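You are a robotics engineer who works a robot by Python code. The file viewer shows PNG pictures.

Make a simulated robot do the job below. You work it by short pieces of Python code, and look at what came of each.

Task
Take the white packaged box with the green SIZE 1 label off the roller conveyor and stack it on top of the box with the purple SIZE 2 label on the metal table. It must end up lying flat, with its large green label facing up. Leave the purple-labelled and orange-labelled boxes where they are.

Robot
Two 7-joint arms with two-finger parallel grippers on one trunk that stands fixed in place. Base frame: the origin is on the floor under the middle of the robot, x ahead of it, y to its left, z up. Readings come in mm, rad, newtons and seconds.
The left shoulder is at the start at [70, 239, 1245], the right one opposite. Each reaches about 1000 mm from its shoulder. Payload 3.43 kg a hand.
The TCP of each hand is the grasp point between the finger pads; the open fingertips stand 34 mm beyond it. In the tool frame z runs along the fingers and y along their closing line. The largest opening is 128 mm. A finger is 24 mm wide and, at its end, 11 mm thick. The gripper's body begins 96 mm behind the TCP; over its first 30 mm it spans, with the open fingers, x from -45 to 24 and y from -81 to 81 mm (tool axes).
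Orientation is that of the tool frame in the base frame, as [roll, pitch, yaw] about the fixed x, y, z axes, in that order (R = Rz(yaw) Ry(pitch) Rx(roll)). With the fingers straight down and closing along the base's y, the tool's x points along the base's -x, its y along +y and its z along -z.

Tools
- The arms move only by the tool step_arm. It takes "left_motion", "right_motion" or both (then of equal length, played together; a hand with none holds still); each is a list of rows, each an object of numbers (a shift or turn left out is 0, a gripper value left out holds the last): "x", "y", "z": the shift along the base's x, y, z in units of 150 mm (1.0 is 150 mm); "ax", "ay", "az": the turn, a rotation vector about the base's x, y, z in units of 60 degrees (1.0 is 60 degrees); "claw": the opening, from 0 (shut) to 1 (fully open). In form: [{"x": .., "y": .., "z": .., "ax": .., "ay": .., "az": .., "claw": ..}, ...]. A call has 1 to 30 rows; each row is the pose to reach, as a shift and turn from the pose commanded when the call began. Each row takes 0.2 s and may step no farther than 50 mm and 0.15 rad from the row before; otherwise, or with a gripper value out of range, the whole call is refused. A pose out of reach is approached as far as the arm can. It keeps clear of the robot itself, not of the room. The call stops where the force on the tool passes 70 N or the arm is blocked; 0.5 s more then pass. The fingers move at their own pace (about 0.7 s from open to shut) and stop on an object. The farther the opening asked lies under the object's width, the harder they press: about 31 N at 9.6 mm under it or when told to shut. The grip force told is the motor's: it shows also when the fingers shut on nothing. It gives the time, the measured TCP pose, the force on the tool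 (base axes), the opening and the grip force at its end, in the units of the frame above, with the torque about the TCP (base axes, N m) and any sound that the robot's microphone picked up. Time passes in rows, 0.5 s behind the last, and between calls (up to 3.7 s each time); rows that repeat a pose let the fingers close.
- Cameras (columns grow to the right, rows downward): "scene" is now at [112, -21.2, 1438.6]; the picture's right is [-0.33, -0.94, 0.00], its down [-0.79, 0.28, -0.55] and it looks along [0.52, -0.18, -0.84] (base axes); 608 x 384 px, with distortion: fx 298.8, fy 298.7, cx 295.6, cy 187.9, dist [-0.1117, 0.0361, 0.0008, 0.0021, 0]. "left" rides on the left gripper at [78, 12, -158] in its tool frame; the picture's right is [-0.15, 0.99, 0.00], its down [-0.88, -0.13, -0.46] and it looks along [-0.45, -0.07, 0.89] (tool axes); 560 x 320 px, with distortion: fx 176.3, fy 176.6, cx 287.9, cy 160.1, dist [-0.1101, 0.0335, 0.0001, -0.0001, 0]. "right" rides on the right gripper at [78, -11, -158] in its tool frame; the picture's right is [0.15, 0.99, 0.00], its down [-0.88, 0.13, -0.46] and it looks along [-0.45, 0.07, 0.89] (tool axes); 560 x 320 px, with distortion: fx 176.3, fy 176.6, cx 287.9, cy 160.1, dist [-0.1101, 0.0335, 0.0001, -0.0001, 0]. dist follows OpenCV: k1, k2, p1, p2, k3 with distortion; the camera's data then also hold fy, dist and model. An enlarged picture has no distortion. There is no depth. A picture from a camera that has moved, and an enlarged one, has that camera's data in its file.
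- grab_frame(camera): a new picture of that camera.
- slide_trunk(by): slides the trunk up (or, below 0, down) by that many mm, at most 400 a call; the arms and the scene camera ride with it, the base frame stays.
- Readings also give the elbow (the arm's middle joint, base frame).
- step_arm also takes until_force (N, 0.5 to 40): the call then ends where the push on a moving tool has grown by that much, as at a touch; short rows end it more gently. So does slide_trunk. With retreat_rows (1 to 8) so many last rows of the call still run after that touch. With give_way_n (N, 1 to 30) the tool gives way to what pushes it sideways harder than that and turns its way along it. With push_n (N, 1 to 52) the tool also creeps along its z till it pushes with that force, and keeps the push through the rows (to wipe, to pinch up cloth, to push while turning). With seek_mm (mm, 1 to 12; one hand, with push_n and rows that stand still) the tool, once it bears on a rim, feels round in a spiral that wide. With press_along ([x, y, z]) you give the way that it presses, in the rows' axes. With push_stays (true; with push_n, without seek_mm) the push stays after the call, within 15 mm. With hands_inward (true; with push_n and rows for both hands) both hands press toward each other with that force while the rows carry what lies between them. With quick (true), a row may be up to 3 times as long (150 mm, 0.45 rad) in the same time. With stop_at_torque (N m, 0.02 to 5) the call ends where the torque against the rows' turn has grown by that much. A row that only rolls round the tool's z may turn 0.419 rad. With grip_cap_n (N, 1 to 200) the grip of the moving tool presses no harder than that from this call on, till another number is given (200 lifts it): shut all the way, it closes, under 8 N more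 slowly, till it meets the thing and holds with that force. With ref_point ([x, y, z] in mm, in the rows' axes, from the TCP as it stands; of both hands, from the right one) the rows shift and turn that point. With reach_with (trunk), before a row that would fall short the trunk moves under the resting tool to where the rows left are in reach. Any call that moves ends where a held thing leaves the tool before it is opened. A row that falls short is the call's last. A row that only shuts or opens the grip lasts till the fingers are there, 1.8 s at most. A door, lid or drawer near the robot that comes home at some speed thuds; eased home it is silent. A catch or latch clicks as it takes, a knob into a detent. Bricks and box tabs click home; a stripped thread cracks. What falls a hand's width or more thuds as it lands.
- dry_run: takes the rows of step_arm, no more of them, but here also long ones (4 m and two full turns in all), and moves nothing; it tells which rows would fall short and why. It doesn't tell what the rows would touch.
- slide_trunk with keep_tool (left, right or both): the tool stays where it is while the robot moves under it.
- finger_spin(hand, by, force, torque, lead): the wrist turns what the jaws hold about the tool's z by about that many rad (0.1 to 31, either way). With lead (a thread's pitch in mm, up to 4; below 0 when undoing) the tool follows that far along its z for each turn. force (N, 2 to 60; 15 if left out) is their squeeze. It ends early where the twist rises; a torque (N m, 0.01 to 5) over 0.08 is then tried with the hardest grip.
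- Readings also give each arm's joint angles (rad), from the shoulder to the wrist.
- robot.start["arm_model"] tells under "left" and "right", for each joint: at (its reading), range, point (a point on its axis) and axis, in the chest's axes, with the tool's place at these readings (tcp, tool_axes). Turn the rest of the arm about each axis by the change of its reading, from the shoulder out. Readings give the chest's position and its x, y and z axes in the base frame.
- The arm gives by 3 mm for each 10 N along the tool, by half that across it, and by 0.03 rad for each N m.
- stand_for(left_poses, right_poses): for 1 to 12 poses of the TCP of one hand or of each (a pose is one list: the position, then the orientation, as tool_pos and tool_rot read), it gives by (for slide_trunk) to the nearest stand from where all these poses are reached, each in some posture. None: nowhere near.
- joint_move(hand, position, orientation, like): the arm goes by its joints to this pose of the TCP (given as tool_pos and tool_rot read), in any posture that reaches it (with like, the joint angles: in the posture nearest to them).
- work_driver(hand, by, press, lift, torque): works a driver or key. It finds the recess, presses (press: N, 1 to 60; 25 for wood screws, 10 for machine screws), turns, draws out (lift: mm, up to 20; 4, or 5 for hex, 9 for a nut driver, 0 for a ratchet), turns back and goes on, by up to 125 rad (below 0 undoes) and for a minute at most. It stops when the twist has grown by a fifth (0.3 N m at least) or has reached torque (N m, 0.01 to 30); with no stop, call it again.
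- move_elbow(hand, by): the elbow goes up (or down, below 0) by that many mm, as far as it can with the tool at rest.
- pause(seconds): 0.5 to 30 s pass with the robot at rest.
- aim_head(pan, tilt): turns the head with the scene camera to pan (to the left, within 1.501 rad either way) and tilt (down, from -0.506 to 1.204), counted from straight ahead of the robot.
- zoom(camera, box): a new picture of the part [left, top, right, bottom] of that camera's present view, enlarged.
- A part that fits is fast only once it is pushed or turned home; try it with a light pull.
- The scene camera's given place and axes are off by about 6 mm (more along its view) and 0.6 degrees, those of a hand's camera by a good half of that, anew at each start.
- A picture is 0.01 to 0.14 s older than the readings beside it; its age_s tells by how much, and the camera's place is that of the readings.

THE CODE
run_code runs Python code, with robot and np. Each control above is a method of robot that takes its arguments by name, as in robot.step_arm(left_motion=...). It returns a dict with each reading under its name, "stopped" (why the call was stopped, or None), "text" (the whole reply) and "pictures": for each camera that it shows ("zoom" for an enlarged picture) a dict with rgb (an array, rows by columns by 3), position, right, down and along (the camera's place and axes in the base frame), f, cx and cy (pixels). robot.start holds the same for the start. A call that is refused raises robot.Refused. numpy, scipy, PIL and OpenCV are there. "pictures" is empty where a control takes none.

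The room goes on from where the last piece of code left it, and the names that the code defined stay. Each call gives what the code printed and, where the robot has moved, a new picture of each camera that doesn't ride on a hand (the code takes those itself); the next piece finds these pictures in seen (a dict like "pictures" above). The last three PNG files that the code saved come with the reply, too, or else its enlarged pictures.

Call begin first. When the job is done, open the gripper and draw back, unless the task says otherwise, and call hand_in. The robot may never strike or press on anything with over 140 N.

Request:
begin()

```text
The code runs in /workdir/runs/start0.
t: 0.0
left_tool_pos: [438.6, -10.8, 1203.4]
left_tool_rot: [-3.14, 0.001, 3.141]
left_ft_force: [0.2, -0.1, 0.1]
left_ft_torque: [-0.02, 0.01, 0.03]
left_width: 128.2
left_finger_force: 0.1
left_joint angles: [1.946, 0.271, -1.456, 1.943, -1.152, 1.632, -1.435]
left_elbow: [460.8, 323.4, 1403.6]
right_tool_pos: [361.6, -478.7, 1167.9]
right_tool_rot: [-3.14, 0.003, 3.141]
right_ft_force: [-0.2, 0.0, -0.6]
right_ft_torque: [0.02, 0.0, 0.01]
right_width: 128.0
right_finger_force: 0.2
right_joint angles: [0.206, 1.827, 0.084, 2.201, -1.192, 1.655, -2.512]
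right_elbow: [78.8, -654.2, 1359.6]
trunk travel left (down, up): [-725.0, 215.0]
chest position: [-5.9, 2.2, 1244.9]
chest axes: [[1.0, -0.0006, 0.0045], [0.0006, 1.0, -0.0023], [-0.0045, 0.0023, 1.0]]
head pan, tilt: [-0.339, 0.997]
at 0 s; pictures: scene
```

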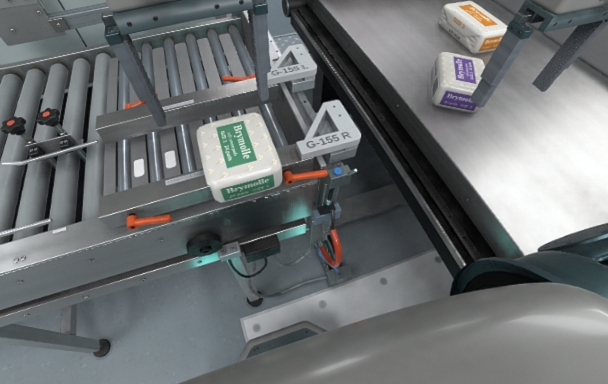

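```python
from PIL import Image
import cv2
def save(p,name,scale=1):
    im=Image.fromarray(np.asarray(p['rgb']).astype('uint8'))
    if scale!=1: im=im.resize((int(im.width*scale),int(im.height*scale)),Image.LANCZOS)
    im.save(name)
def meta(p): return {k:v for k,v in p.items() if k!='rgb'}
print(robot.start.keys())
print(robot.start['arm_model'])
s=robot.grab_frame(camera='scene'); print(s['text']); S0=s['pictures']['scene']; print(meta(S0))
l=robot.grab_frame(camera='left'); L0=l['pictures']['left']; print(meta(L0))
r=robot.grab_frame(camera='right'); R0=r['pictures']['right']; print(meta(R0))
save(S0,'s.png',2);save(L0,'l.png',2);save(R0,'r.png',2)
```

```text
dict_keys(['stopped', 'text', 't', 'left_tool_pos', 'left_tool_rot', 'left_ft_force', 'left_ft_torque', 'left_width', 'left_finger_force', 'left_joint angles', 'left_elbow', 'right_tool_pos', 'right_tool_rot', 'right_ft_force', 'right_ft_torque', 'right_width', 'right_finger_force', 'right_joint angles', 'right_elbow', 'trunk travel left (down, up)', 'chest position', 'chest axes', 'head pan, tilt', 'pictures', 'arm_model'])
{'left': {'at': [1.94587, 0.27122, -1.45648, 1.94273, -1.15157, 1.63241, -1.43536], 'range': [[-1.15192, 2.96706], [-0.40143, 2.56563], [-2.56563, 2.56563], [0.03491, 2.51327], [-2.86234, 2.86234], [-2.00713, 2.00713], [-3.00197, 3.00197]], 'point': [[75.6, 160.4, -0.8], [75.6, 236.6, -0.6], [191.1, 270.9, 44.3], [467.1, 319.8, 155.7], [482.5, 210.0, 175.1], [451.9, -16.5, 188.8], [451.4, -16.3, 133.9]], 'axis': [[0.0, -1.0, -0.0023], [-0.3621, -0.0021, 0.9321], [-0.898, -0.2671, -0.3495], [0.3883, -0.1079, -0.9152], [0.1337, 0.9892, -0.0599], [0.9909, -0.1344, -0.0086], [0.0083, -0.0028, 1.0]], 'slides': [False, False, False, False, False, False, False], 'tcp': [449.9, -15.8, -47.1], 'tool_axes':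 [[-1.0, -0.0006, 0.0083], [-0.0006, 1.0, 0.0028], [-0.0083, 0.0028, -1.0]]}, 'right': {'at': [0.20595, 1.82649, 0.08378, 2.20016, -1.19119, 1.65527, -2.5117], 'range': [[-1.15192, 2.96706], [-0.40143, 2.56563], [-2.56563, 2.56563], [0.03491, 2.51327], [-2.86234, 2.86234], [-2.00713, 2.00713], [-3.00197, 3.00197]], 'point': [[75.6, -166.2, -1.5], [75.6, -242.3, -1.7], [69.1, -366.7, 29.9], [85.3, -656.4, 112.6], [189.2, -618.3, 133.2], [373.7, -484.1, 151.6], [373.3, -483.9, 96.6]], 'axis': [[0.0, -1.0, -0.0023], [-0.9798, 0.0005, -0.2001], [-0.0506, -0.968, 0.2456], [-0.2749, 0.2499, 0.9284], [0.8059, 0.5865, 0.0808], [-0.5889, 0.8082, 0.0072], [-0.0072, 0.0036, -1.0]], 'slides': [False, False, False, False, False, False, False], 'tcp': [372.0, -483.2, -84.3], 'tool_axes': [[-1.0, 0.0002, 0.0072], [0.0002, 1.0, 0.0036], [-0.0072, 0.0036, -1.0]]}}
taken
{'position': array([ 112. ,  -21.2, 1438.6]), 'right': array([-3.327e-01, -9.430e-01,  7.000e-04]), 'down': array([-0.7896,  0.2782, -0.5469]), 'along': array([ 0.5156, -0.1825, -0.8372]), 'f': 298.8, 'cx': 295.6, 'cy': 187.9, 'fy': 298.7, 'dist': array([-0.1117,  0.0361,  0.0008,  0.0021,  0.    ]), 'model': 'radial', 'age_s': 0.017}
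{'position': array([3.6100e+02, 1.2000e+00, 1.3615e+03]), 'right': array([ 0.145 ,  0.9894, -0.0011]), 'down': array([ 0.8799, -0.1285,  0.4576]), 'along': array([ 0.4525, -0.0673, -0.8892]), 'f': 176.3, 'cx': 287.9, 'cy': 160.1, 'fy': 176.6, 'dist': array([-1.101e-01,  3.350e-02,  1.000e-04, -1.000e-04,  0.000e+00]), 'model': 'radial', 'age_s': 0.024}
{'position': array([ 283.6, -490.2, 1326.2]), 'right': array([-0.1455,  0.9893, -0.0016]), 'down': array([0.8796, 0.1301, 0.4577]), 'along': array([ 0.453 ,  0.0652, -0.8892]), 'f': 176.3, 'cx': 287.9, 'cy': 160.1, 'fy': 176.6, 'dist': array([-1.101e-01,  3.350e-02,  1.000e-04, -1.000e-04,  0.000e+00]), 'model': 'radial', 'age_s': 0.019}
at 0 s; pictures: s.png, l.png, r.png
```

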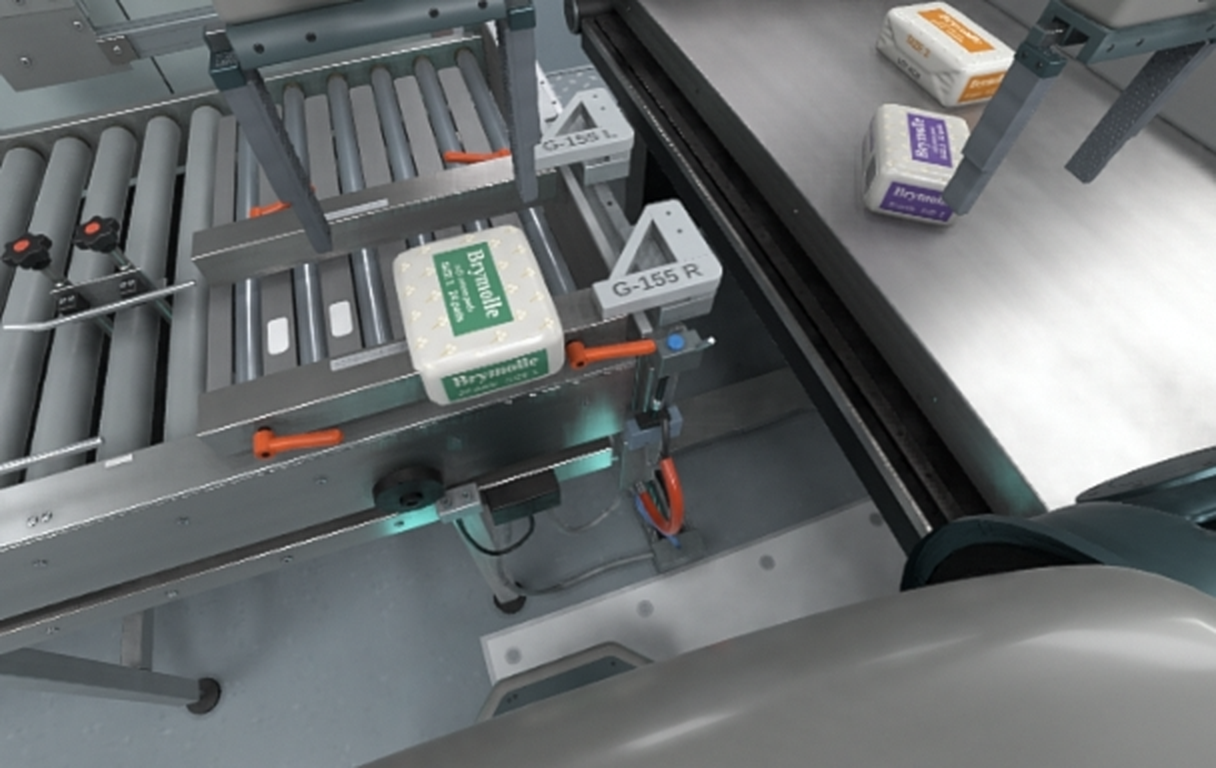

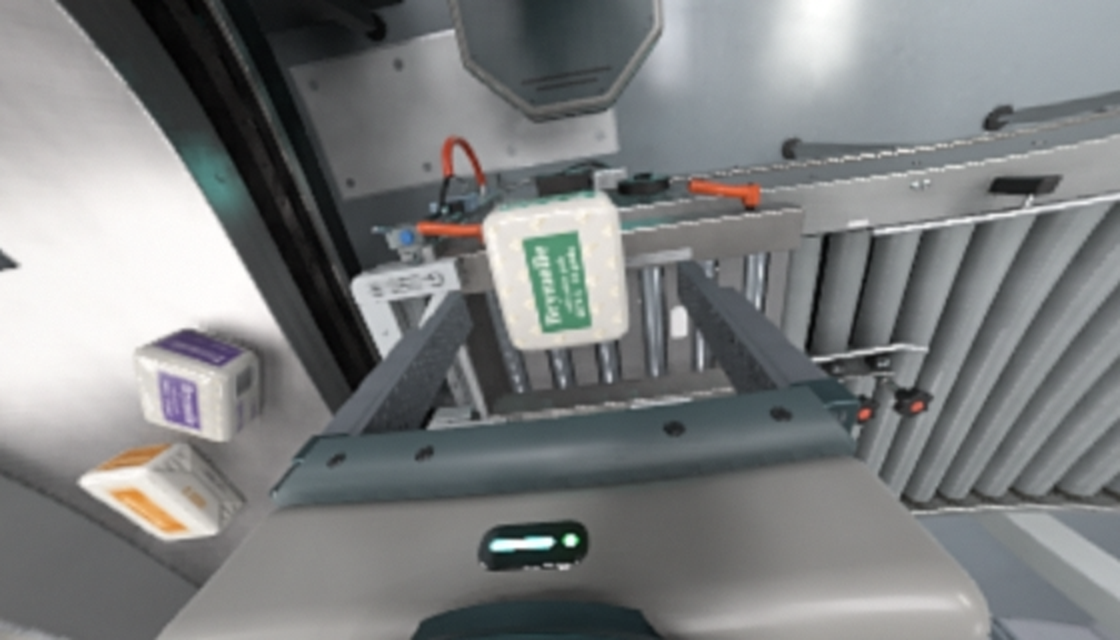

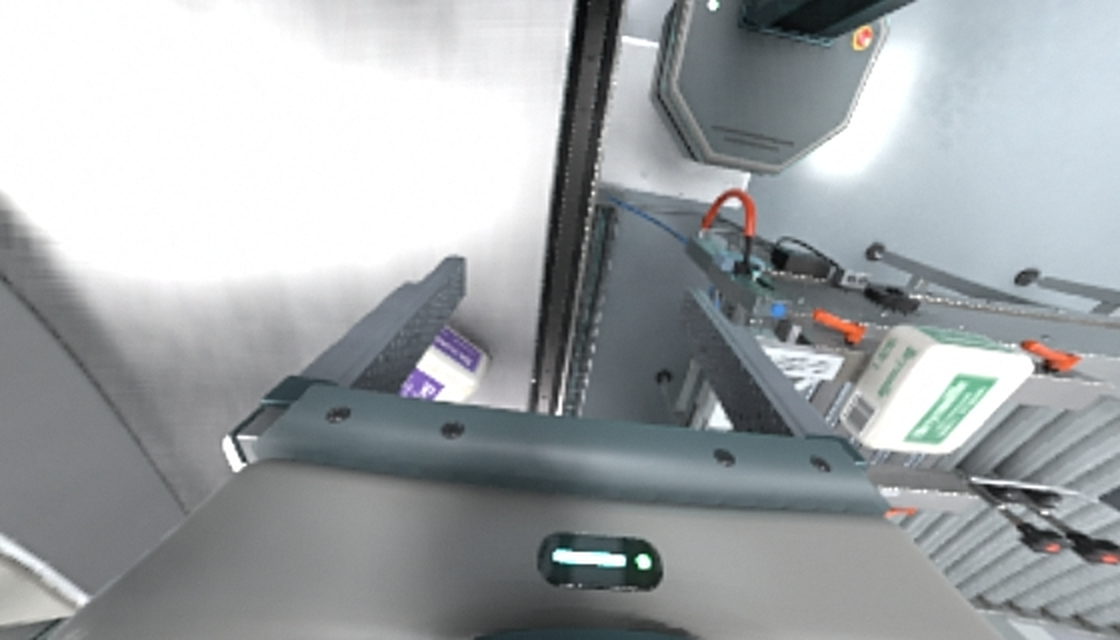

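```python
Z1=robot.zoom(camera='scene',box=[170,95,310,215])['pictures']['zoom']; print(meta(Z1),Z1['rgb'].shape)
Z2=robot.zoom(camera='left',box=[215,80,345,190])['pictures']['zoom']; print(meta(Z2),Z2['rgb'].shape)
Z3=robot.zoom(camera='right',box=[400,140,540,245])['pictures']['zoom']; print(meta(Z3),Z3['rgb'].shape)
save(Z1,'z1.png');save(Z2,'z2.png');save(Z3,'z3.png')
```

```text
{'position': array([ 112. ,  -21.2, 1438.6]), 'right': array([-3.327e-01, -9.430e-01,  7.000e-04]), 'down': array([-0.7896,  0.2782, -0.5469]), 'along': array([ 0.5156, -0.1825, -0.8372]), 'f': 927.1, 'cx': 482.9, 'cy': 297.9, 'age_s': 0.017} (384, 608, 3)
{'position': array([3.6100e+02, 1.2000e+00, 1.3615e+03]), 'right': array([ 0.145 ,  0.9894, -0.0011]), 'down': array([ 0.8799, -0.1285,  0.4576]), 'along': array([ 0.4525, -0.0673, -0.8892]), 'f': 493.3, 'cx': 303.4, 'cy': 233.0, 'age_s': 0.024} (318, 560, 3)
{'position': array([ 283.6, -490.2, 1326.2]), 'right': array([-0.1455,  0.9893, -0.0016]), 'down': array([0.8796, 0.1301, 0.4577]), 'along': array([ 0.453 ,  0.0652, -0.8892]), 'f': 487.5, 'cx': -257.8, 'cy': 60.6, 'age_s': 0.019} (318, 560, 3)
at 0 s; pictures: z1.png, z2.png, z3.png
```

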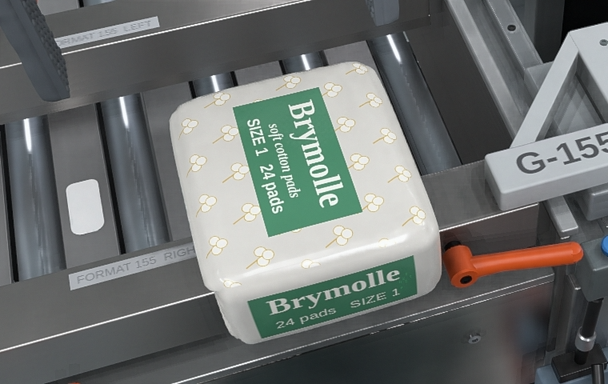

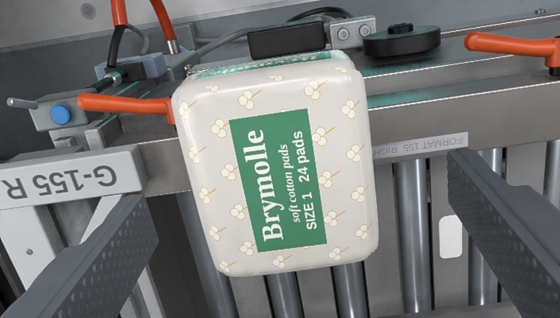

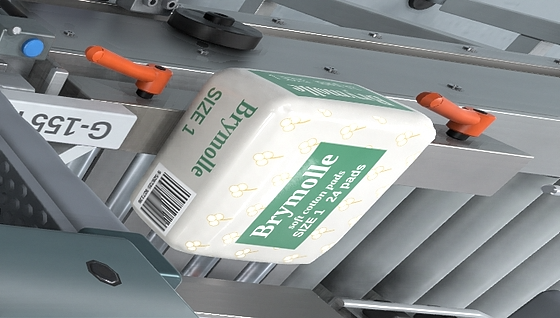

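```python
def ray(p,u,v):
    if 'dist' in p and p.get('dist') is not None:
        K=np.array([[p['f'],0,p['cx']],[0,p.get('fy',p['f']),p['cy']],[0,0,1.]])
        x,y=cv2.undistortPointsIter(np.array([[[u,v]]],float),K,np.array(p['dist'],float),None,None,(3,100,1e-9)).ravel()
    else:
        x=(u-p['cx'])/p['f'];y=(v-p['cy'])/p['f']
    d=np.array(p['right'])*x+np.array(p['down'])*y+np.array(p['along'])
    return np.array(p['position'],float),d/np.linalg.norm(d)
def tri(obs):
    A=np.zeros((3,3));b=np.zeros(3);rs=[ray(*o) for o in obs]
    for o,d in rs:
        M=np.eye(3)-np.outer(d,d);A+=M;b+=M@o
    X=np.linalg.solve(A,b)
    return X,[round(float(np.linalg.norm(np.cross(X-o,d))),1) for o,d in rs]
def onz(p,u,v,z):
    o,d=ray(p,u,v);return o+d*(z-o[2])/d[2]
def proj(p,X):
    d=np.array(X,float)-p['position'];x=d@p['right']/(d@p['along']);y=d@p['down']/(d@p['along'])
    if p.get('dist') is not None:
        k1,k2,p1,p2,k3=p['dist'];r=x*x+y*y;c=1+k1*r+k2*r*r+k3*r**3
        x,y=x*c+2*p1*x*y+p2*(r+2*x*x),y*c+p1*(r+2*y*y)+2*p2*x*y
    return np.array([p['cx']+p['f']*x,p['cy']+p.get('fy',p['f'])*y])
np.set_printoptions(precision=1,suppress=True)
c1=[(319,87),(363,211),(269,237),(233,104)]
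c2=[(258,252),(230,119),(308,108),(327,243)]
c3=[(236,242),(321,142),(387,150),(301,250)]
G=[]
for a,b,c in zip(c1,c2,c3):
    X,e=tri([(Z1,*a),(Z2,*b),(Z3,*c)]);G.append(X);print(X,e, tri([(Z1,*a),(Z2,*b)]), tri([(Z3,*c),(Z2,*b)]))
G=np.array(G);print(G.mean(0))
Z4=robot.zoom(camera='scene',box=[405,0,535,120])['pictures']['zoom']; print(meta(Z4))
Z5=robot.zoom(camera='left',box=[30,150,150,280])['pictures']['zoom']; print(meta(Z5))
Z6=robot.zoom(camera='right',box=[180,145,270,210])['pictures']['zoom']; print(meta(Z6))
save(Z4,'z1.png',2);save(Z5,'z2.png',2);save(Z6,'z3.png',2)
```

```text
[ 528.5  -60.7 1047.7] [4.6, 4.1, 1.3] (array([ 540.5,  -63.4, 1032.4]), [2.9, 2.9]) (array([ 530.3,  -57.4, 1047.2]), [1.2, 1.2])
[ 430.2  -60.4 1046.9] [4.7, 4.2, 1.7] (array([ 436.4,  -62.7, 1034.5]), [3.1, 3.1]) (array([ 431.6,  -57. , 1046.6]), [1.4, 1.4])
[ 430.1   -9.4 1046.9] [4.4, 4.1, 1.7] (array([ 436.3,   -9.9, 1034.7]), [2.8, 2.8]) (array([ 431.4,   -6.5, 1047. ]), [1.8, 1.8])
[ 526.3  -10.  1051.8] [4.2, 4.1, 1.3] (array([ 535.4,  -10.4, 1040.8]), [3.4, 3.4]) (array([ 528. ,   -6.5, 1050.7]), [1.4, 1.4])
[ 478.8  -35.1 1048.3]
{'position': array([ 112. ,  -21.2, 1438.6]), 'right': array([-0.3, -0.9,  0. ]), 'down': array([-0.8,  0.3, -0.5]), 'along': array([ 0.5, -0.2, -0.8]), 'f': 847.9, 'cx': -222.3, 'cy': 580.6, 'age_s': 0.017}
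{'position': array([ 361. ,    1.2, 1361.5]), 'right': array([ 0.1,  1. , -0. ]), 'down': array([ 0.9, -0.1,  0.5]), 'along': array([ 0.5, -0.1, -0.9]), 'f': 395.0, 'cx': 754.0, 'cy': 24.9, 'age_s': 0.024}
{'position': array([ 283.6, -490.2, 1326.2]), 'right': array([-0.1,  1. , -0. ]), 'down': array([0.9, 0.1, 0.5]), 'along': array([ 0.5,  0.1, -0.9]), 'f': 826.9, 'cx': 587.2, 'cy': 73.2, 'age_s': 0.019}
at 0 s; pictures: z1.png, z2.png, z3.png
```

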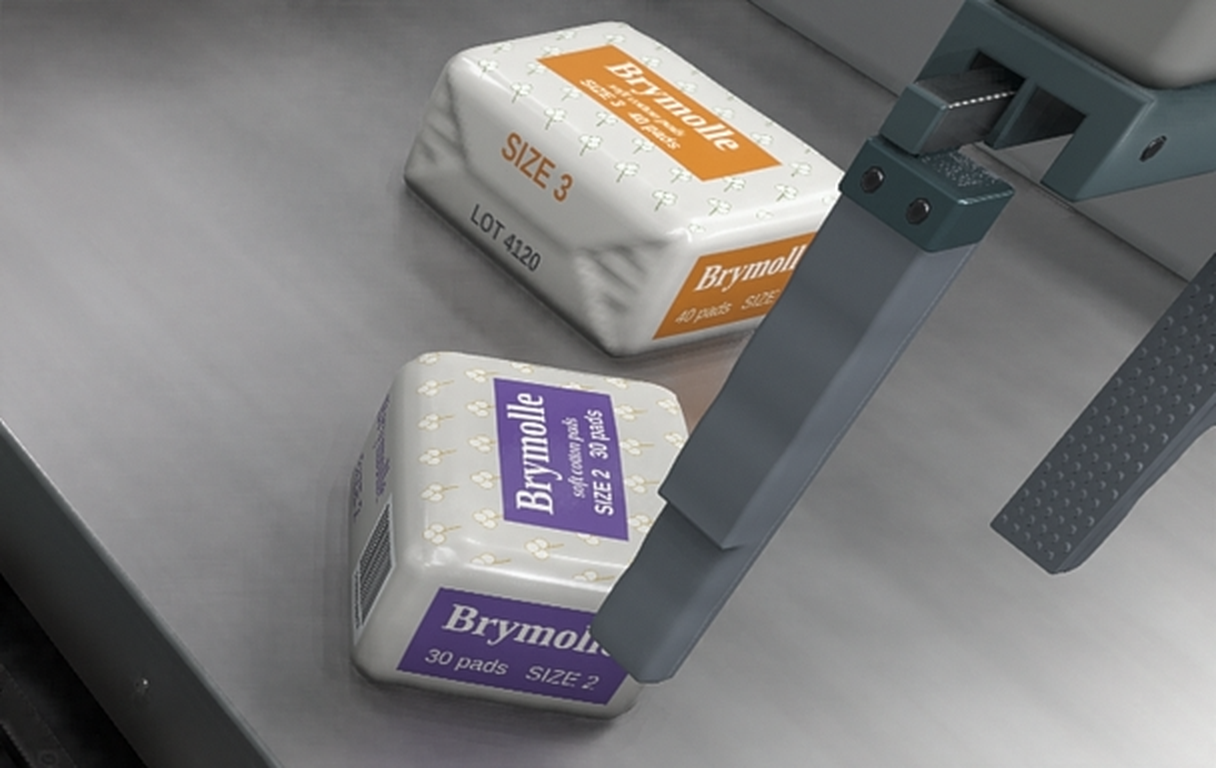

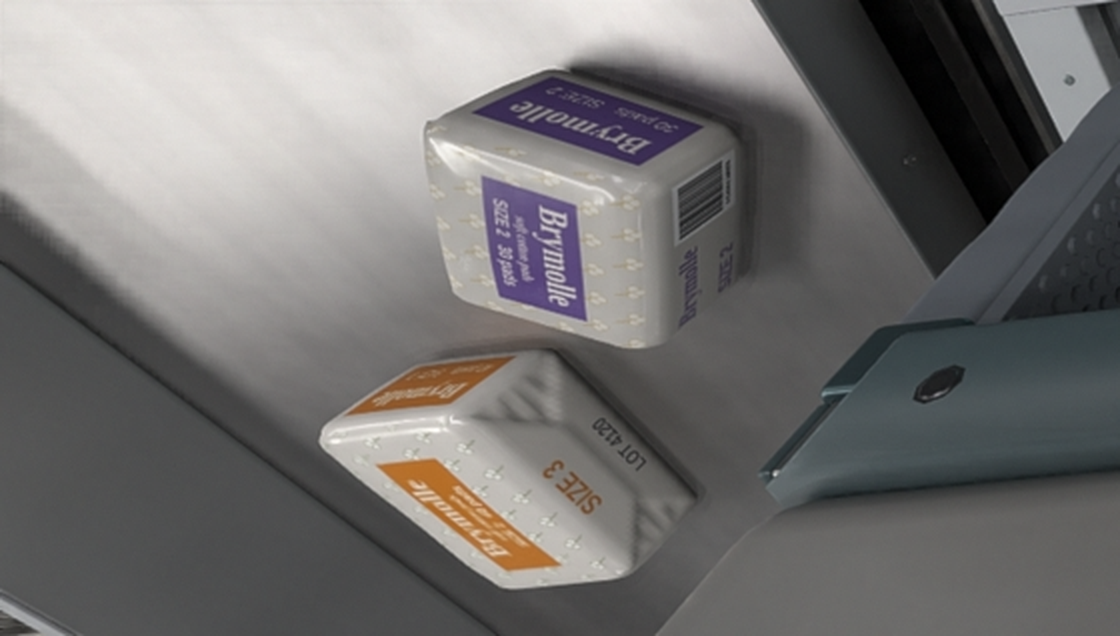

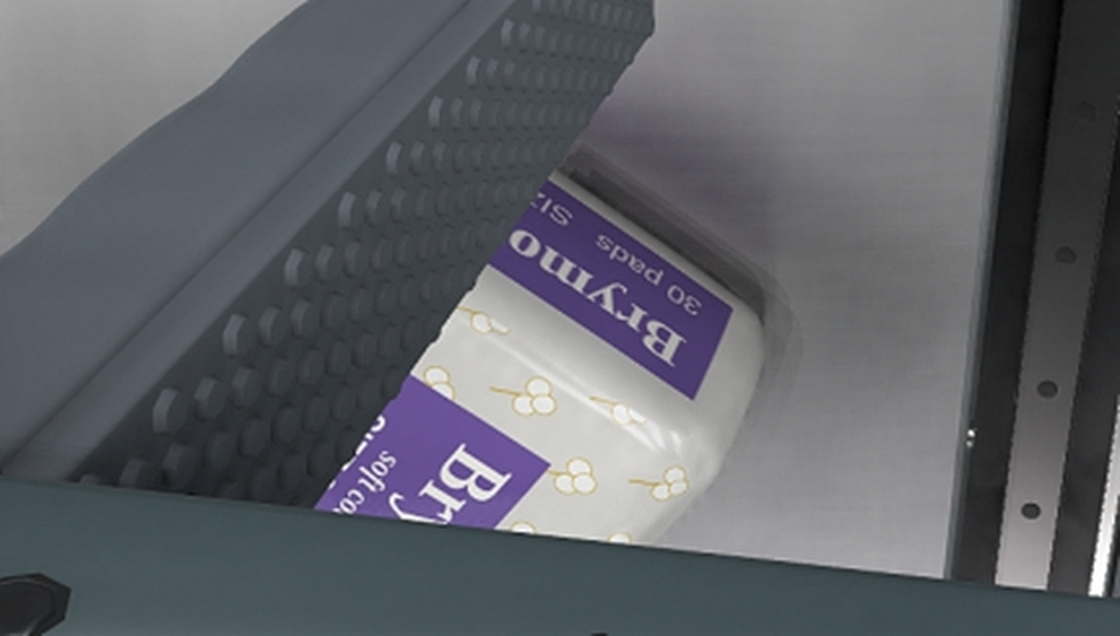

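```python
h=lambda p:(p[0]/2-.25,p[1]/2-.25)
c4=[(504,520),(494,378),(611,395),(629,540)]
c5=[(577,206),(587,321),(499,297),(482,175)]
P=[]
for a,b in zip(c4,c5):
    X,e=tri([(Z4,*h(a)),(Z5,*h(b))]);P.append(X);print(X,e)
P=np.array(P);print('purple',P.mean(0))
for a,b,c in [((504,520),(577,206),(549,464)),((441,587),(638,166),(694,400)),((397,670),(704,125),(732,307))]:
    print(tri([(Z4,*h(a)),(Z5,*h(b)),(Z6,*h(c))]),tri([(Z5,*h(b)),(Z6,*h(c))]),tri([(Z4,*h(a)),(Z6,*h(c))]))
print('orange')
for a,b in zip([(611,44),(782,164),(702,180),(538,59)],[(507,571),(377,464),(437,459),(560,566)]):
    print(tri([(Z4,*h(a)),(Z5,*h(b))]))
print('green outline')
for uv in [(171,98),(175,115),(215,265),(235,277),(365,262),(378,250),(362,75),(340,62),(190,80)]:
    print(uv,onz(Z2,*uv,1043))
print('green side label')
for a,c in [((247,301),(408,109)),((413,255),(247,70)),((262,339),(385,93))]:
    print(tri([(Z1,*a),(Z3,*c)]))
```

```text
[ 596.1 -649.   951.5] [1.6, 1.6]
[ 692.2 -714.8  949.9] [1.9, 1.9]
[ 662.7 -761.8  949. ] [1.6, 1.6]
[ 564.9 -692.5  951.7] [1.9, 1.9]
purple [ 629.  -704.5  950.5]
(array([ 580.6, -618.1,  972.4]), [6.9, 4.3, 2.9]) (array([ 584.2, -616.5,  970.3]), [0.1, 0.1]) (array([ 569.5, -611.5,  983.8]), [2.7, 2.7])
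(array([ 566.5, -584. ,  956.5]), [6.8, 4.4, 2.7]) (array([ 570. , -582.3,  954.2]), [0.1, 0.1]) (array([ 556.6, -579. ,  967.2]), [2.6, 2.6])
(array([ 566.4, -584.5,  910.1]), [6.3, 4.2, 2.5]) (array([ 569.6, -582.9,  907.6]), [0.1, 0.1]) (array([ 557.6, -580.2,  920.8]), [2.5, 2.5])
orange
(array([  969.9, -1007.2,   943.4]), [2.1, 2.1])
(array([  817.9, -1002.6,   944.6]), [2.3, 2.3])
(array([ 819.1, -948.9,  944.5]), [2.0, 2.0])
(array([ 969.6, -954. ,  943.2]), [1.9, 1.9])
green outline
(171, 98) [ 415.3  -92.3 1043. ]
(175, 115) [ 426.2  -92.6 1043. ]
(215, 265) [ 540.2  -92.5 1043. ]
(235, 277) [ 552.8  -79.9 1043. ]
(365, 262) [ 553.9   19.2 1043. ]
(378, 250) [ 545.    29.6 1043. ]
(362, 75) [ 418.8   29.3 1043. ]
(340, 62) [ 409.1   16.6 1043. ]
(190, 80) [ 406.2  -77.6 1043. ]
green side label
(array([ 402.2,    7.2, 1031.6]), [0.3, 0.3])
(array([ 407.7,  -88.2, 1007.8]), [8.8, 8.8])
(array([ 394.8,    6.7, 1012.6]), [5.1, 5.1])
at 0 s; pictures: none, as the robot has not moved
```

```python
ims=[]
for i,(pan,tilt) in enumerate([(0.5,0.55),(-0.2,0.5),(-0.9,0.55)]):
    r=robot.aim_head(pan=pan,tilt=tilt)
    p=robot.grab_frame(camera='scene')['pictures']['scene']; ims.append(p); save(p,f'h{i}.png',2)
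r=robot.aim_head(pan=-0.339,tilt=0.9)
print(r['text'])
```

```text
t: 5.9
left_tool_pos: [439.4, -8.9, 1203.7]
left_tool_rot: [-3.138, 0.003, 3.141]
left_ft_force: [0.1, 0.1, 0.0]
left_ft_torque: [-0.02, 0.01, 0.01]
left_width: 128.2
left_finger_force: 0.0
left_joint angles: [1.946, 0.272, -1.456, 1.944, -1.152, 1.632, -1.436]
left_elbow: [459.7, 325.7, 1401.7]
right_tool_pos: [362.0, -478.2, 1168.0]
right_tool_rot: [-3.14, 0.005, 3.141]
right_ft_force: [-0.1, 0.4, 0.2]
right_ft_torque: [0.0, -0.01, 0.0]
right_width: 128.0
right_finger_force: 0.1
right_joint angles: [0.209, 1.826, 0.082, 2.201, -1.192, 1.658, -2.51]
right_elbow: [82.0, -654.8, 1359.0]
trunk travel left (down, up): [-725.0, 215.0]
chest position: [-5.6, 2.5, 1244.9]
chest axes: [[1.0, 0.0001, 0.0045], [0.0, 1.0, -0.0024], [-0.0045, 0.0024, 1.0]]
head pan, tilt: [-0.337, 0.899]
at 6 s; pictures: scene, h0.png, h1.png, h2.png
```

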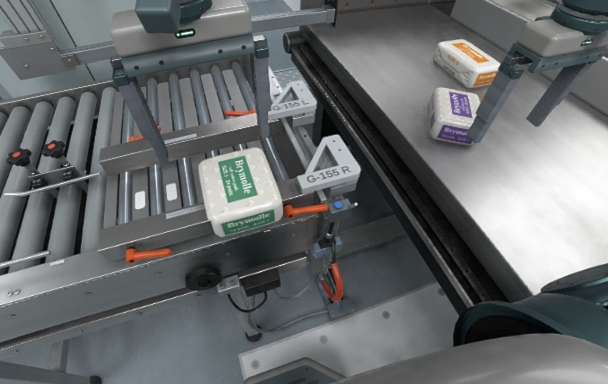

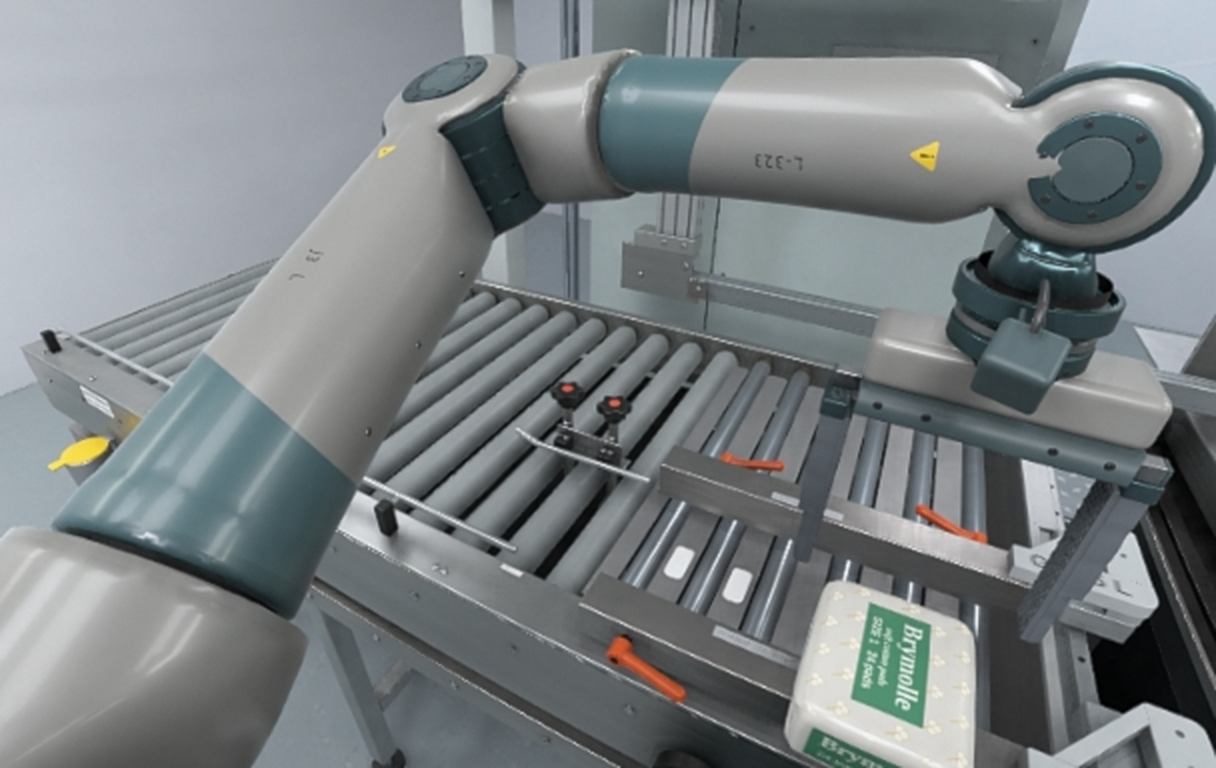

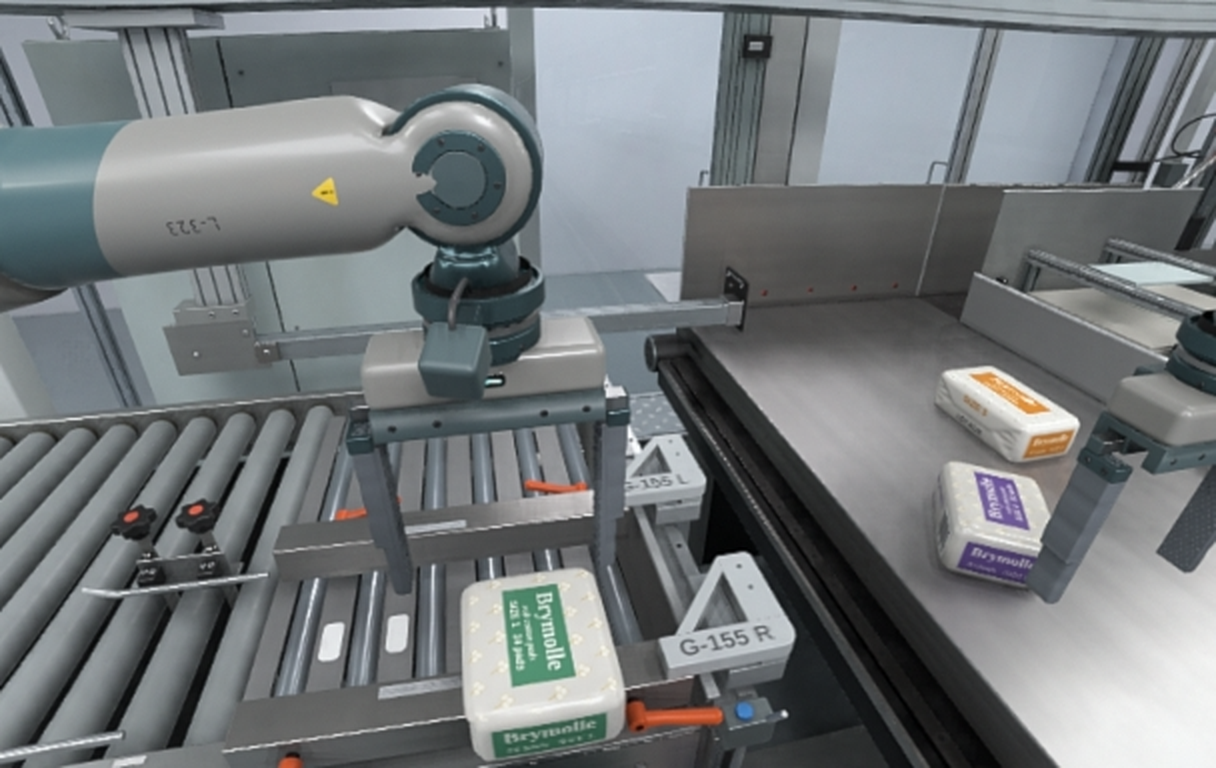

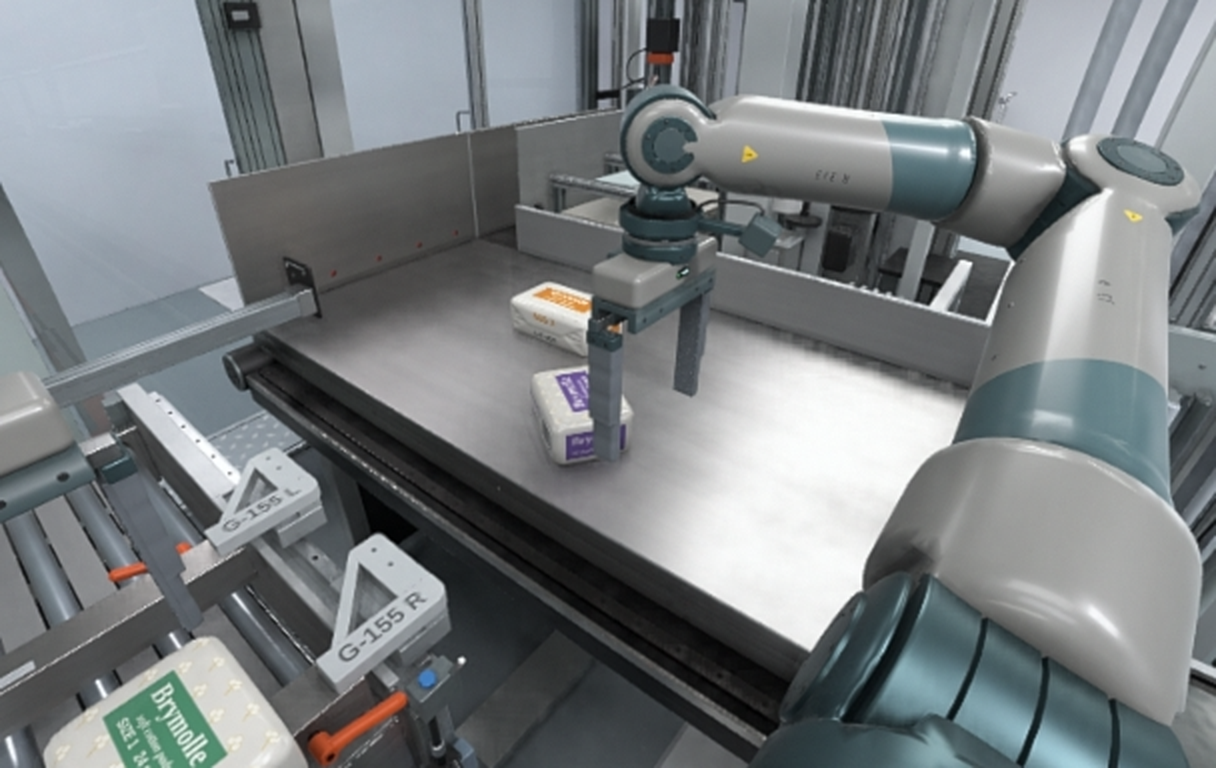

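```python
r=robot.aim_head(pan=-0.3,tilt=0.0)
U0=robot.grab_frame(camera='scene')['pictures']['scene']; save(U0,'h0.png',2); print(meta(U0))
r=robot.slide_trunk(by=-60,keep_tool='both'); print(r['text'])
U1=robot.grab_frame(camera='scene')['pictures']['scene']; save(U1,'h1.png',2); print(meta(U1))
```

```text
{'position': array([ 134.7,  -24.8, 1530.5]), 'right': array([-0.3, -1. ,  0. ]), 'down': array([ 0., -0., -1.]), 'along': array([ 1. , -0.3,  0. ]), 'f': 298.8, 'cx': 295.6, 'cy': 187.9, 'fy': 298.7, 'dist': array([-0.1,  0. ,  0. ,  0. ,  0. ]), 'model': 'radial', 'age_s': 0.021}
t: 9.2
left_tool_pos: [439.2, -9.1, 1203.8]
left_tool_rot: [-3.138, 0.003, 3.141]
left_ft_force: [-0.3, -0.1, 0.6]
left_ft_torque: [0.01, 0.0, -0.04]
left_width: 128.2
left_finger_force: 0.0
left_joint angles: [2.021, 0.262, -1.4, 1.854, -1.066, 1.707, -1.477]
left_elbow: [445.7, 322.4, 1375.2]
right_tool_pos: [361.1, -478.0, 1167.7]
right_tool_rot: [-3.14, 0.005, 3.141]
right_ft_force: [-0.3, -0.2, 0.2]
right_ft_torque: [0.03, 0.0, 0.02]
right_width: 128.0
right_finger_force: 0.0
right_joint angles: [0.183, 1.929, 0.183, 2.119, -1.072, 1.688, -2.562]
right_elbow: [73.5, -637.0, 1342.3]
trunk travel left (down, up): [-665.0, 275.0]
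chest position: [-6.2, 2.3, 1188.0]
chest axes: [[1.0, 0.0001, 0.0045], [-0.0001, 1.0, -0.0024], [-0.0045, 0.0024, 1.0]]
head pan, tilt: [-0.302, 0.002]
{'position': array([ 134.9,  -24.9, 1472.3]), 'right': array([-0.3, -1. ,  0. ]), 'down': array([ 0., -0., -1.]), 'along': array([ 1. , -0.3,  0. ]), 'f': 298.8, 'cx': 295.6, 'cy': 187.9, 'fy': 298.7, 'dist': array([-0.1,  0. ,  0. ,  0. ,  0. ]), 'model': 'radial', 'age_s': 0.04}
at 9 s; pictures: scene, h0.png, h1.png
```

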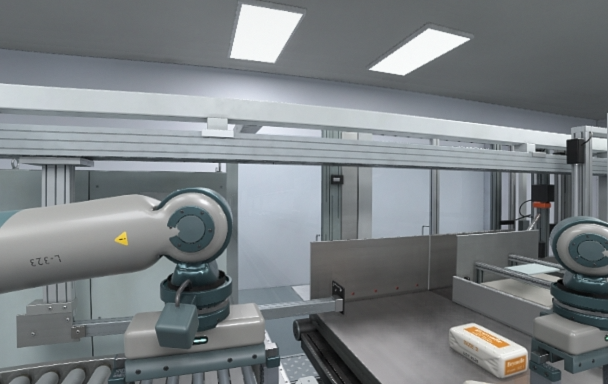

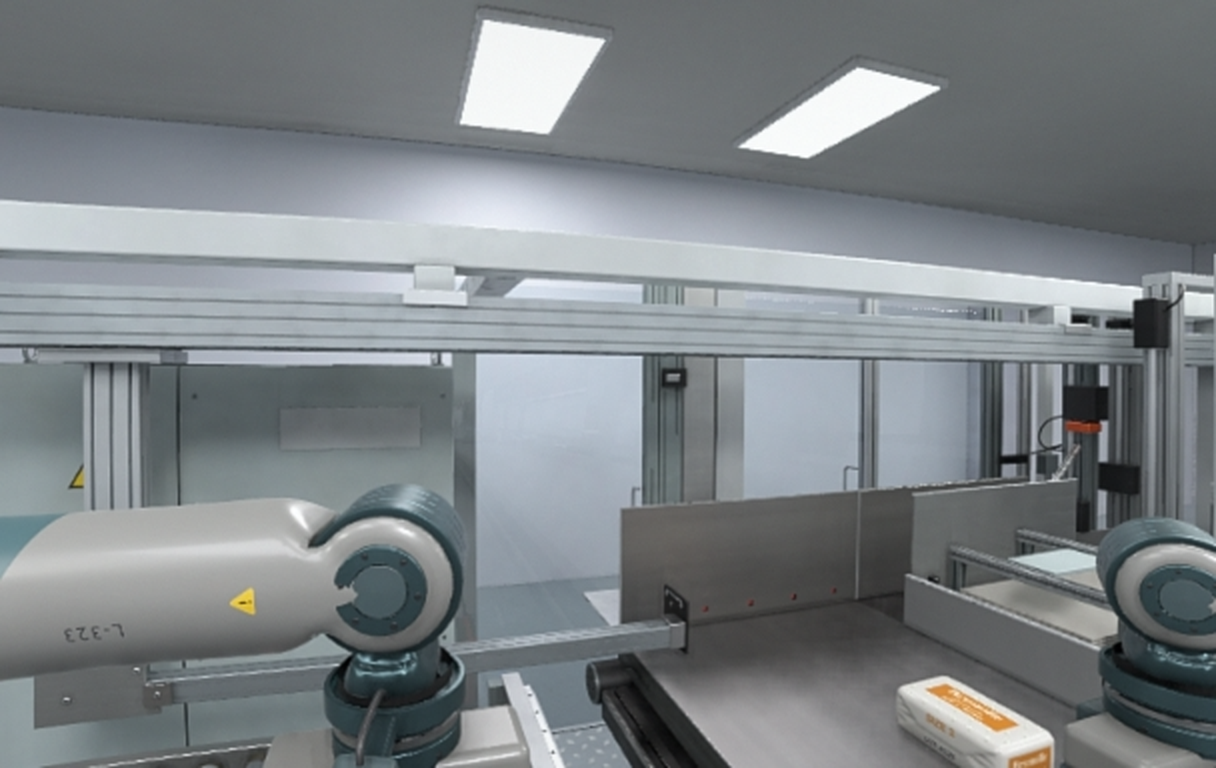

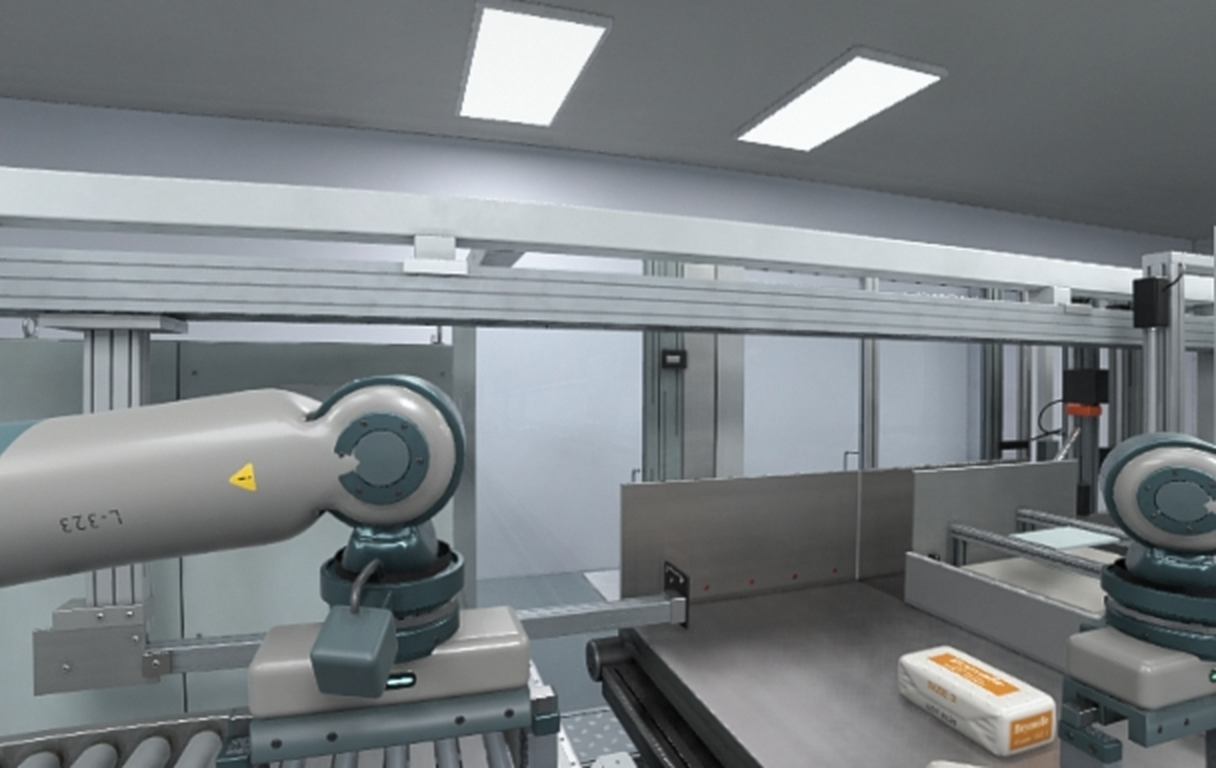

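```python
from scipy.spatial.transform import Rotation as Rot
np.set_printoptions(precision=3,suppress=True)
last=robot.slide_trunk(by=58,keep_tool='both')
last=robot.aim_head(pan=-0.339,tilt=0.9)
def pose(hand): return np.array(last[hand+'_tool_pos'],float),Rot.from_euler('xyz',last[hand+'_tool_rot'])
def down(yaw_deg=0,pitch=0): # fingers down, closing along base y turned by yaw
    return Rot.from_euler('z',yaw_deg,degrees=True)*Rot.from_euler('y',pitch,degrees=True)*Rot.from_matrix(np.diag([-1.,1,-1]))
def rows_to(hand,p=None,R=None,step=30,astep=0.1,claw=None,hold=0,ease=True):
    p0,R0=pose(hand)
    d=np.zeros(3) if p is None else np.array(p,float)-p0
    w=np.zeros(3) if R is None else (R*R0.inv()).as_rotvec()
    k=1.5 if ease else 1
    n=int(max(1,np.ceil(k*np.linalg.norm(d)/step),np.ceil(k*np.linalg.norm(w)/astep)))
    rows=[]
    for i in list(range(1,n+1))+[n]*hold:
        s=i/n
        if ease: s=3*s*s-2*s**3
        r=dict(zip(['x','y','z','ax','ay','az'],[float(v) for v in np.r_[d*s/150,w*s/(np.pi/3)]]))
        if claw is not None: r['claw']=claw
        rows.append(r)
    return rows
def rep(hand):
    print(hand,'t',last['t'],'pos',last[hand+'_tool_pos'],'rot',last[hand+'_tool_rot'],'F',last[hand+'_ft_force'],'T',last[hand+'_ft_torque'],'w',last[hand+'_width'],'gf',last[hand+'_finger_force'],'elbow',last[hand+'_elbow'],'stopped',last['stopped'])
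    for ln in last['text'].split('\n'):
        if 'sound' in ln.lower() or 'short' in ln.lower(): print('  !!',ln)
def go(hand,p=None,R=None,step=30,astep=0.1,claw=None,hold=0,ease=True,**kw):
    global last
    last=robot.step_arm(**{hand+'_motion':rows_to(hand,p,R,step,astep,claw,hold,ease)},**kw)
    rep(hand);return last
def zoom_at(cam,X,half):
    p=robot.grab_frame(camera=cam)['pictures'][cam]
    u,v=proj(p,X);H,W=p['rgb'].shape[:2];hw=half*W/H
    box=[int(max(0,u-hw)),int(max(0,v-half)),int(min(W,u+hw)),int(min(H,v+half))]
    return robot.zoom(camera=cam,box=box)['pictures']['zoom']
Gc=np.array([480,-32,1030])
go('left',[440,130,1203],down(0))
ZL1=zoom_at('left',Gc,50); save(ZL1,'z1.png',2)
go('left',[440,300,1203],down(0))
ZL2=zoom_at('left',Gc,50); save(ZL2,'z2.png',2)
```

```text
left t 15.0 pos [440.6, 126.7, 1201.4] rot [3.138, -0.001, 3.141] F [0.1, -0.6, -0.1] T [0.0, -0.03, -0.04] w 128.2 gf 0.0 elbow [418.1, 454.3, 1376.7] stopped None
left t 17.4 pos [439.3, 298.8, 1203.0] rot [-3.139, -0.001, 3.14] F [0.1, -0.8, -0.7] T [0.0, 0.0, 0.01] w 128.2 gf 0.0 elbow [310.0, 586.2, 1333.0] stopped None
at 17 s; pictures: scene, z1.png, z2.png
```

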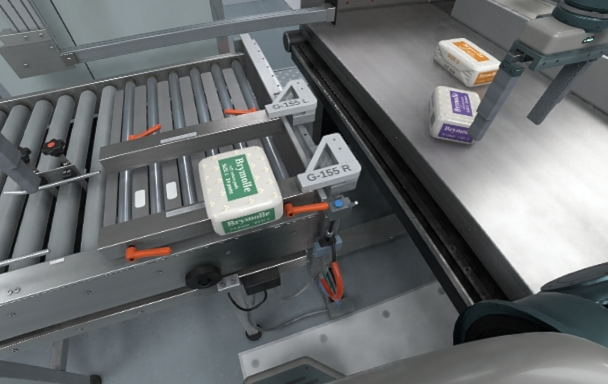

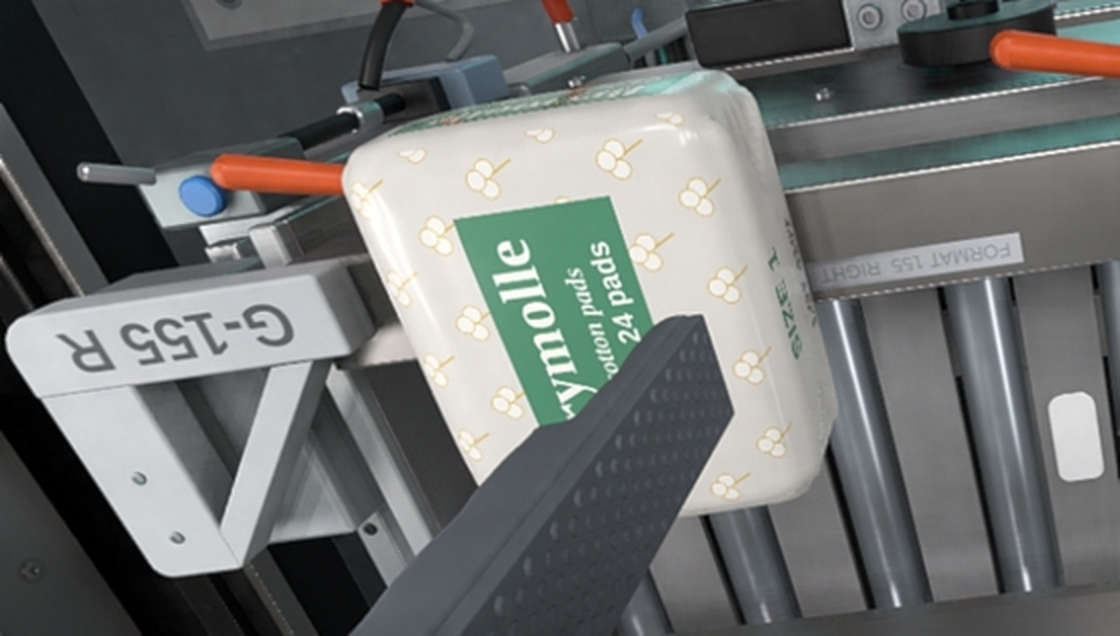

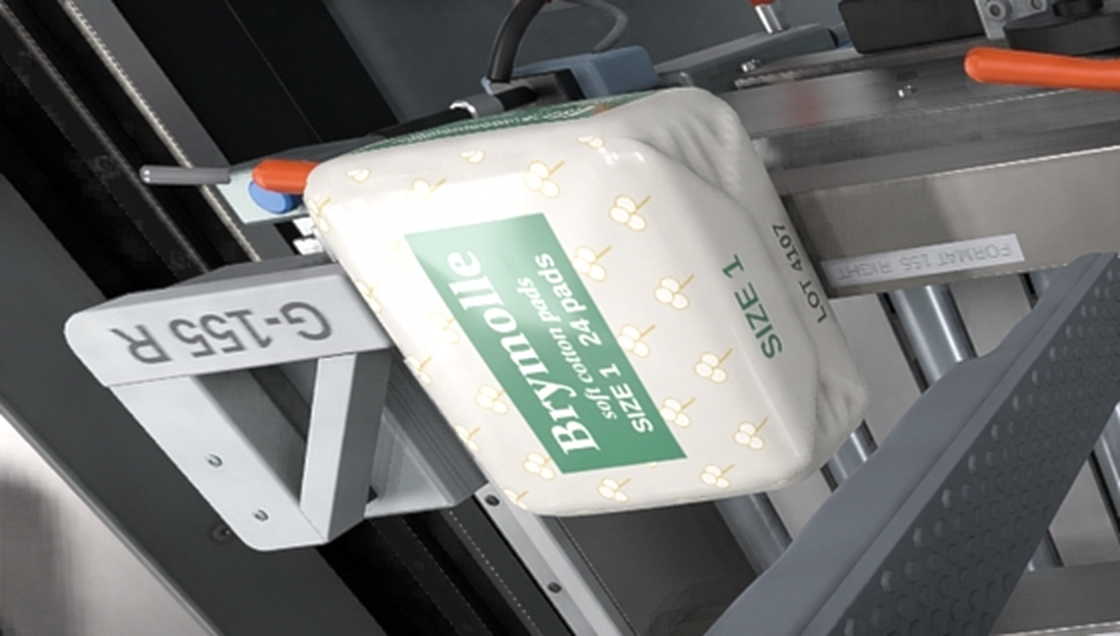

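```python
np.set_printoptions(precision=1,suppress=True)
cL2=[(560,473),(405,234),(542,212),(686,458)]
for b,c,d in zip(c2,c3,cL2):
    print(tri([(Z2,*b),(ZL2,*h(d))]),tri([(Z2,*b),(Z3,*c),(ZL2,*h(d))]))
print('rail sticker',tri([(Z2,467,132),(ZL1,*h((1020,233))),(ZL2,*h((1014,233)))]),tri([(Z2,468,145),(ZL1,*h((1024,261))),(ZL2,*h((1024,259)))]))
print('G-155R block',tri([(Z2,134,147),(ZL1,*h((312,276)))]), tri([(ZL2,*h((213,461))),(ZL1,*h((140,478)))]))
print('lever tip',tri([(Z2,80,100),(ZL1,*h((213,175))),(ZL2,*h((252,176)))]))
print('SIZE 1 text left side',tri([(ZL1,*h((797,350))),(ZL2,*h((772,350)))]))
Pc=np.array([610,-665,965])
go('right',[600,-560,1170],down(0))
ZR1=zoom_at('right',Pc,55); save(ZR1,'z1.png',2)
go('right',[615,-665,1170],down(-34))
ZR2=zoom_at('right',Pc,55); save(ZR2,'z2.png',2)
RR=robot.grab_frame(camera='right')['pictures']['right']; save(RR,'z3.png',2)
```

```text
(array([ 535.8,  -59. , 1040.3]), [0.4, 0.4]) (array([ 532.4,  -55.8, 1044.9]), [2.3, 2.1, 2.1])
(array([ 435.7,  -58.7, 1039.6]), [1.1, 1.1]) (array([ 433.5,  -55.4, 1044.4]), [2.2, 2.6, 2.8])
(array([ 435.4,   -7. , 1040.5]), [0.7, 0.7]) (array([ 433.2,   -4.7, 1044.7]), [2.2, 2.9, 2.5])
(array([ 535.8,   -7. , 1040.6]), [0.7, 0.7]) (array([ 531.3,   -3.5, 1047.1]), [3.4, 2.8, 3.0])
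rail sticker (array([487.3, 114.2, 974.5]), [0.2, 0.4, 0.6]) (array([498.4, 114.5, 975.3]), [0.7, 0.7, 1.0])
G-155R block (array([ 454.5, -141. , 1003.6]), [1.3, 1.3]) (array([ 531.9, -259.6,  994.2]), [0.9, 0.9])
lever tip (array([ 419.9, -184.8,  970.7]), [1.2, 0.8, 0.6])
SIZE 1 text left side (array([ 503.7,   31.6, 1022.6]), [1.0, 1.0])
right t 21.2 pos [602.2, -559.7, 1169.3] rot [-3.14, -0.006, -3.141] F [-0.1, -0.4, 0.5] T [-0.01, 0.02, -0.01] w 128.0 gf 0.1 elbow [269.2, -574.2, 1419.1] stopped None
right t 23.6 pos [614.1, -665.6, 1170.5] rot [3.138, 0.004, 2.553] F [0.4, 0.2, -0.2] T [0.02, 0.02, -0.01] w 128.0 gf 0.1 elbow [296.8, -568.1, 1399.3] stopped None
at 24 s; pictures: scene, z1.png, z2.png, z3.png
```

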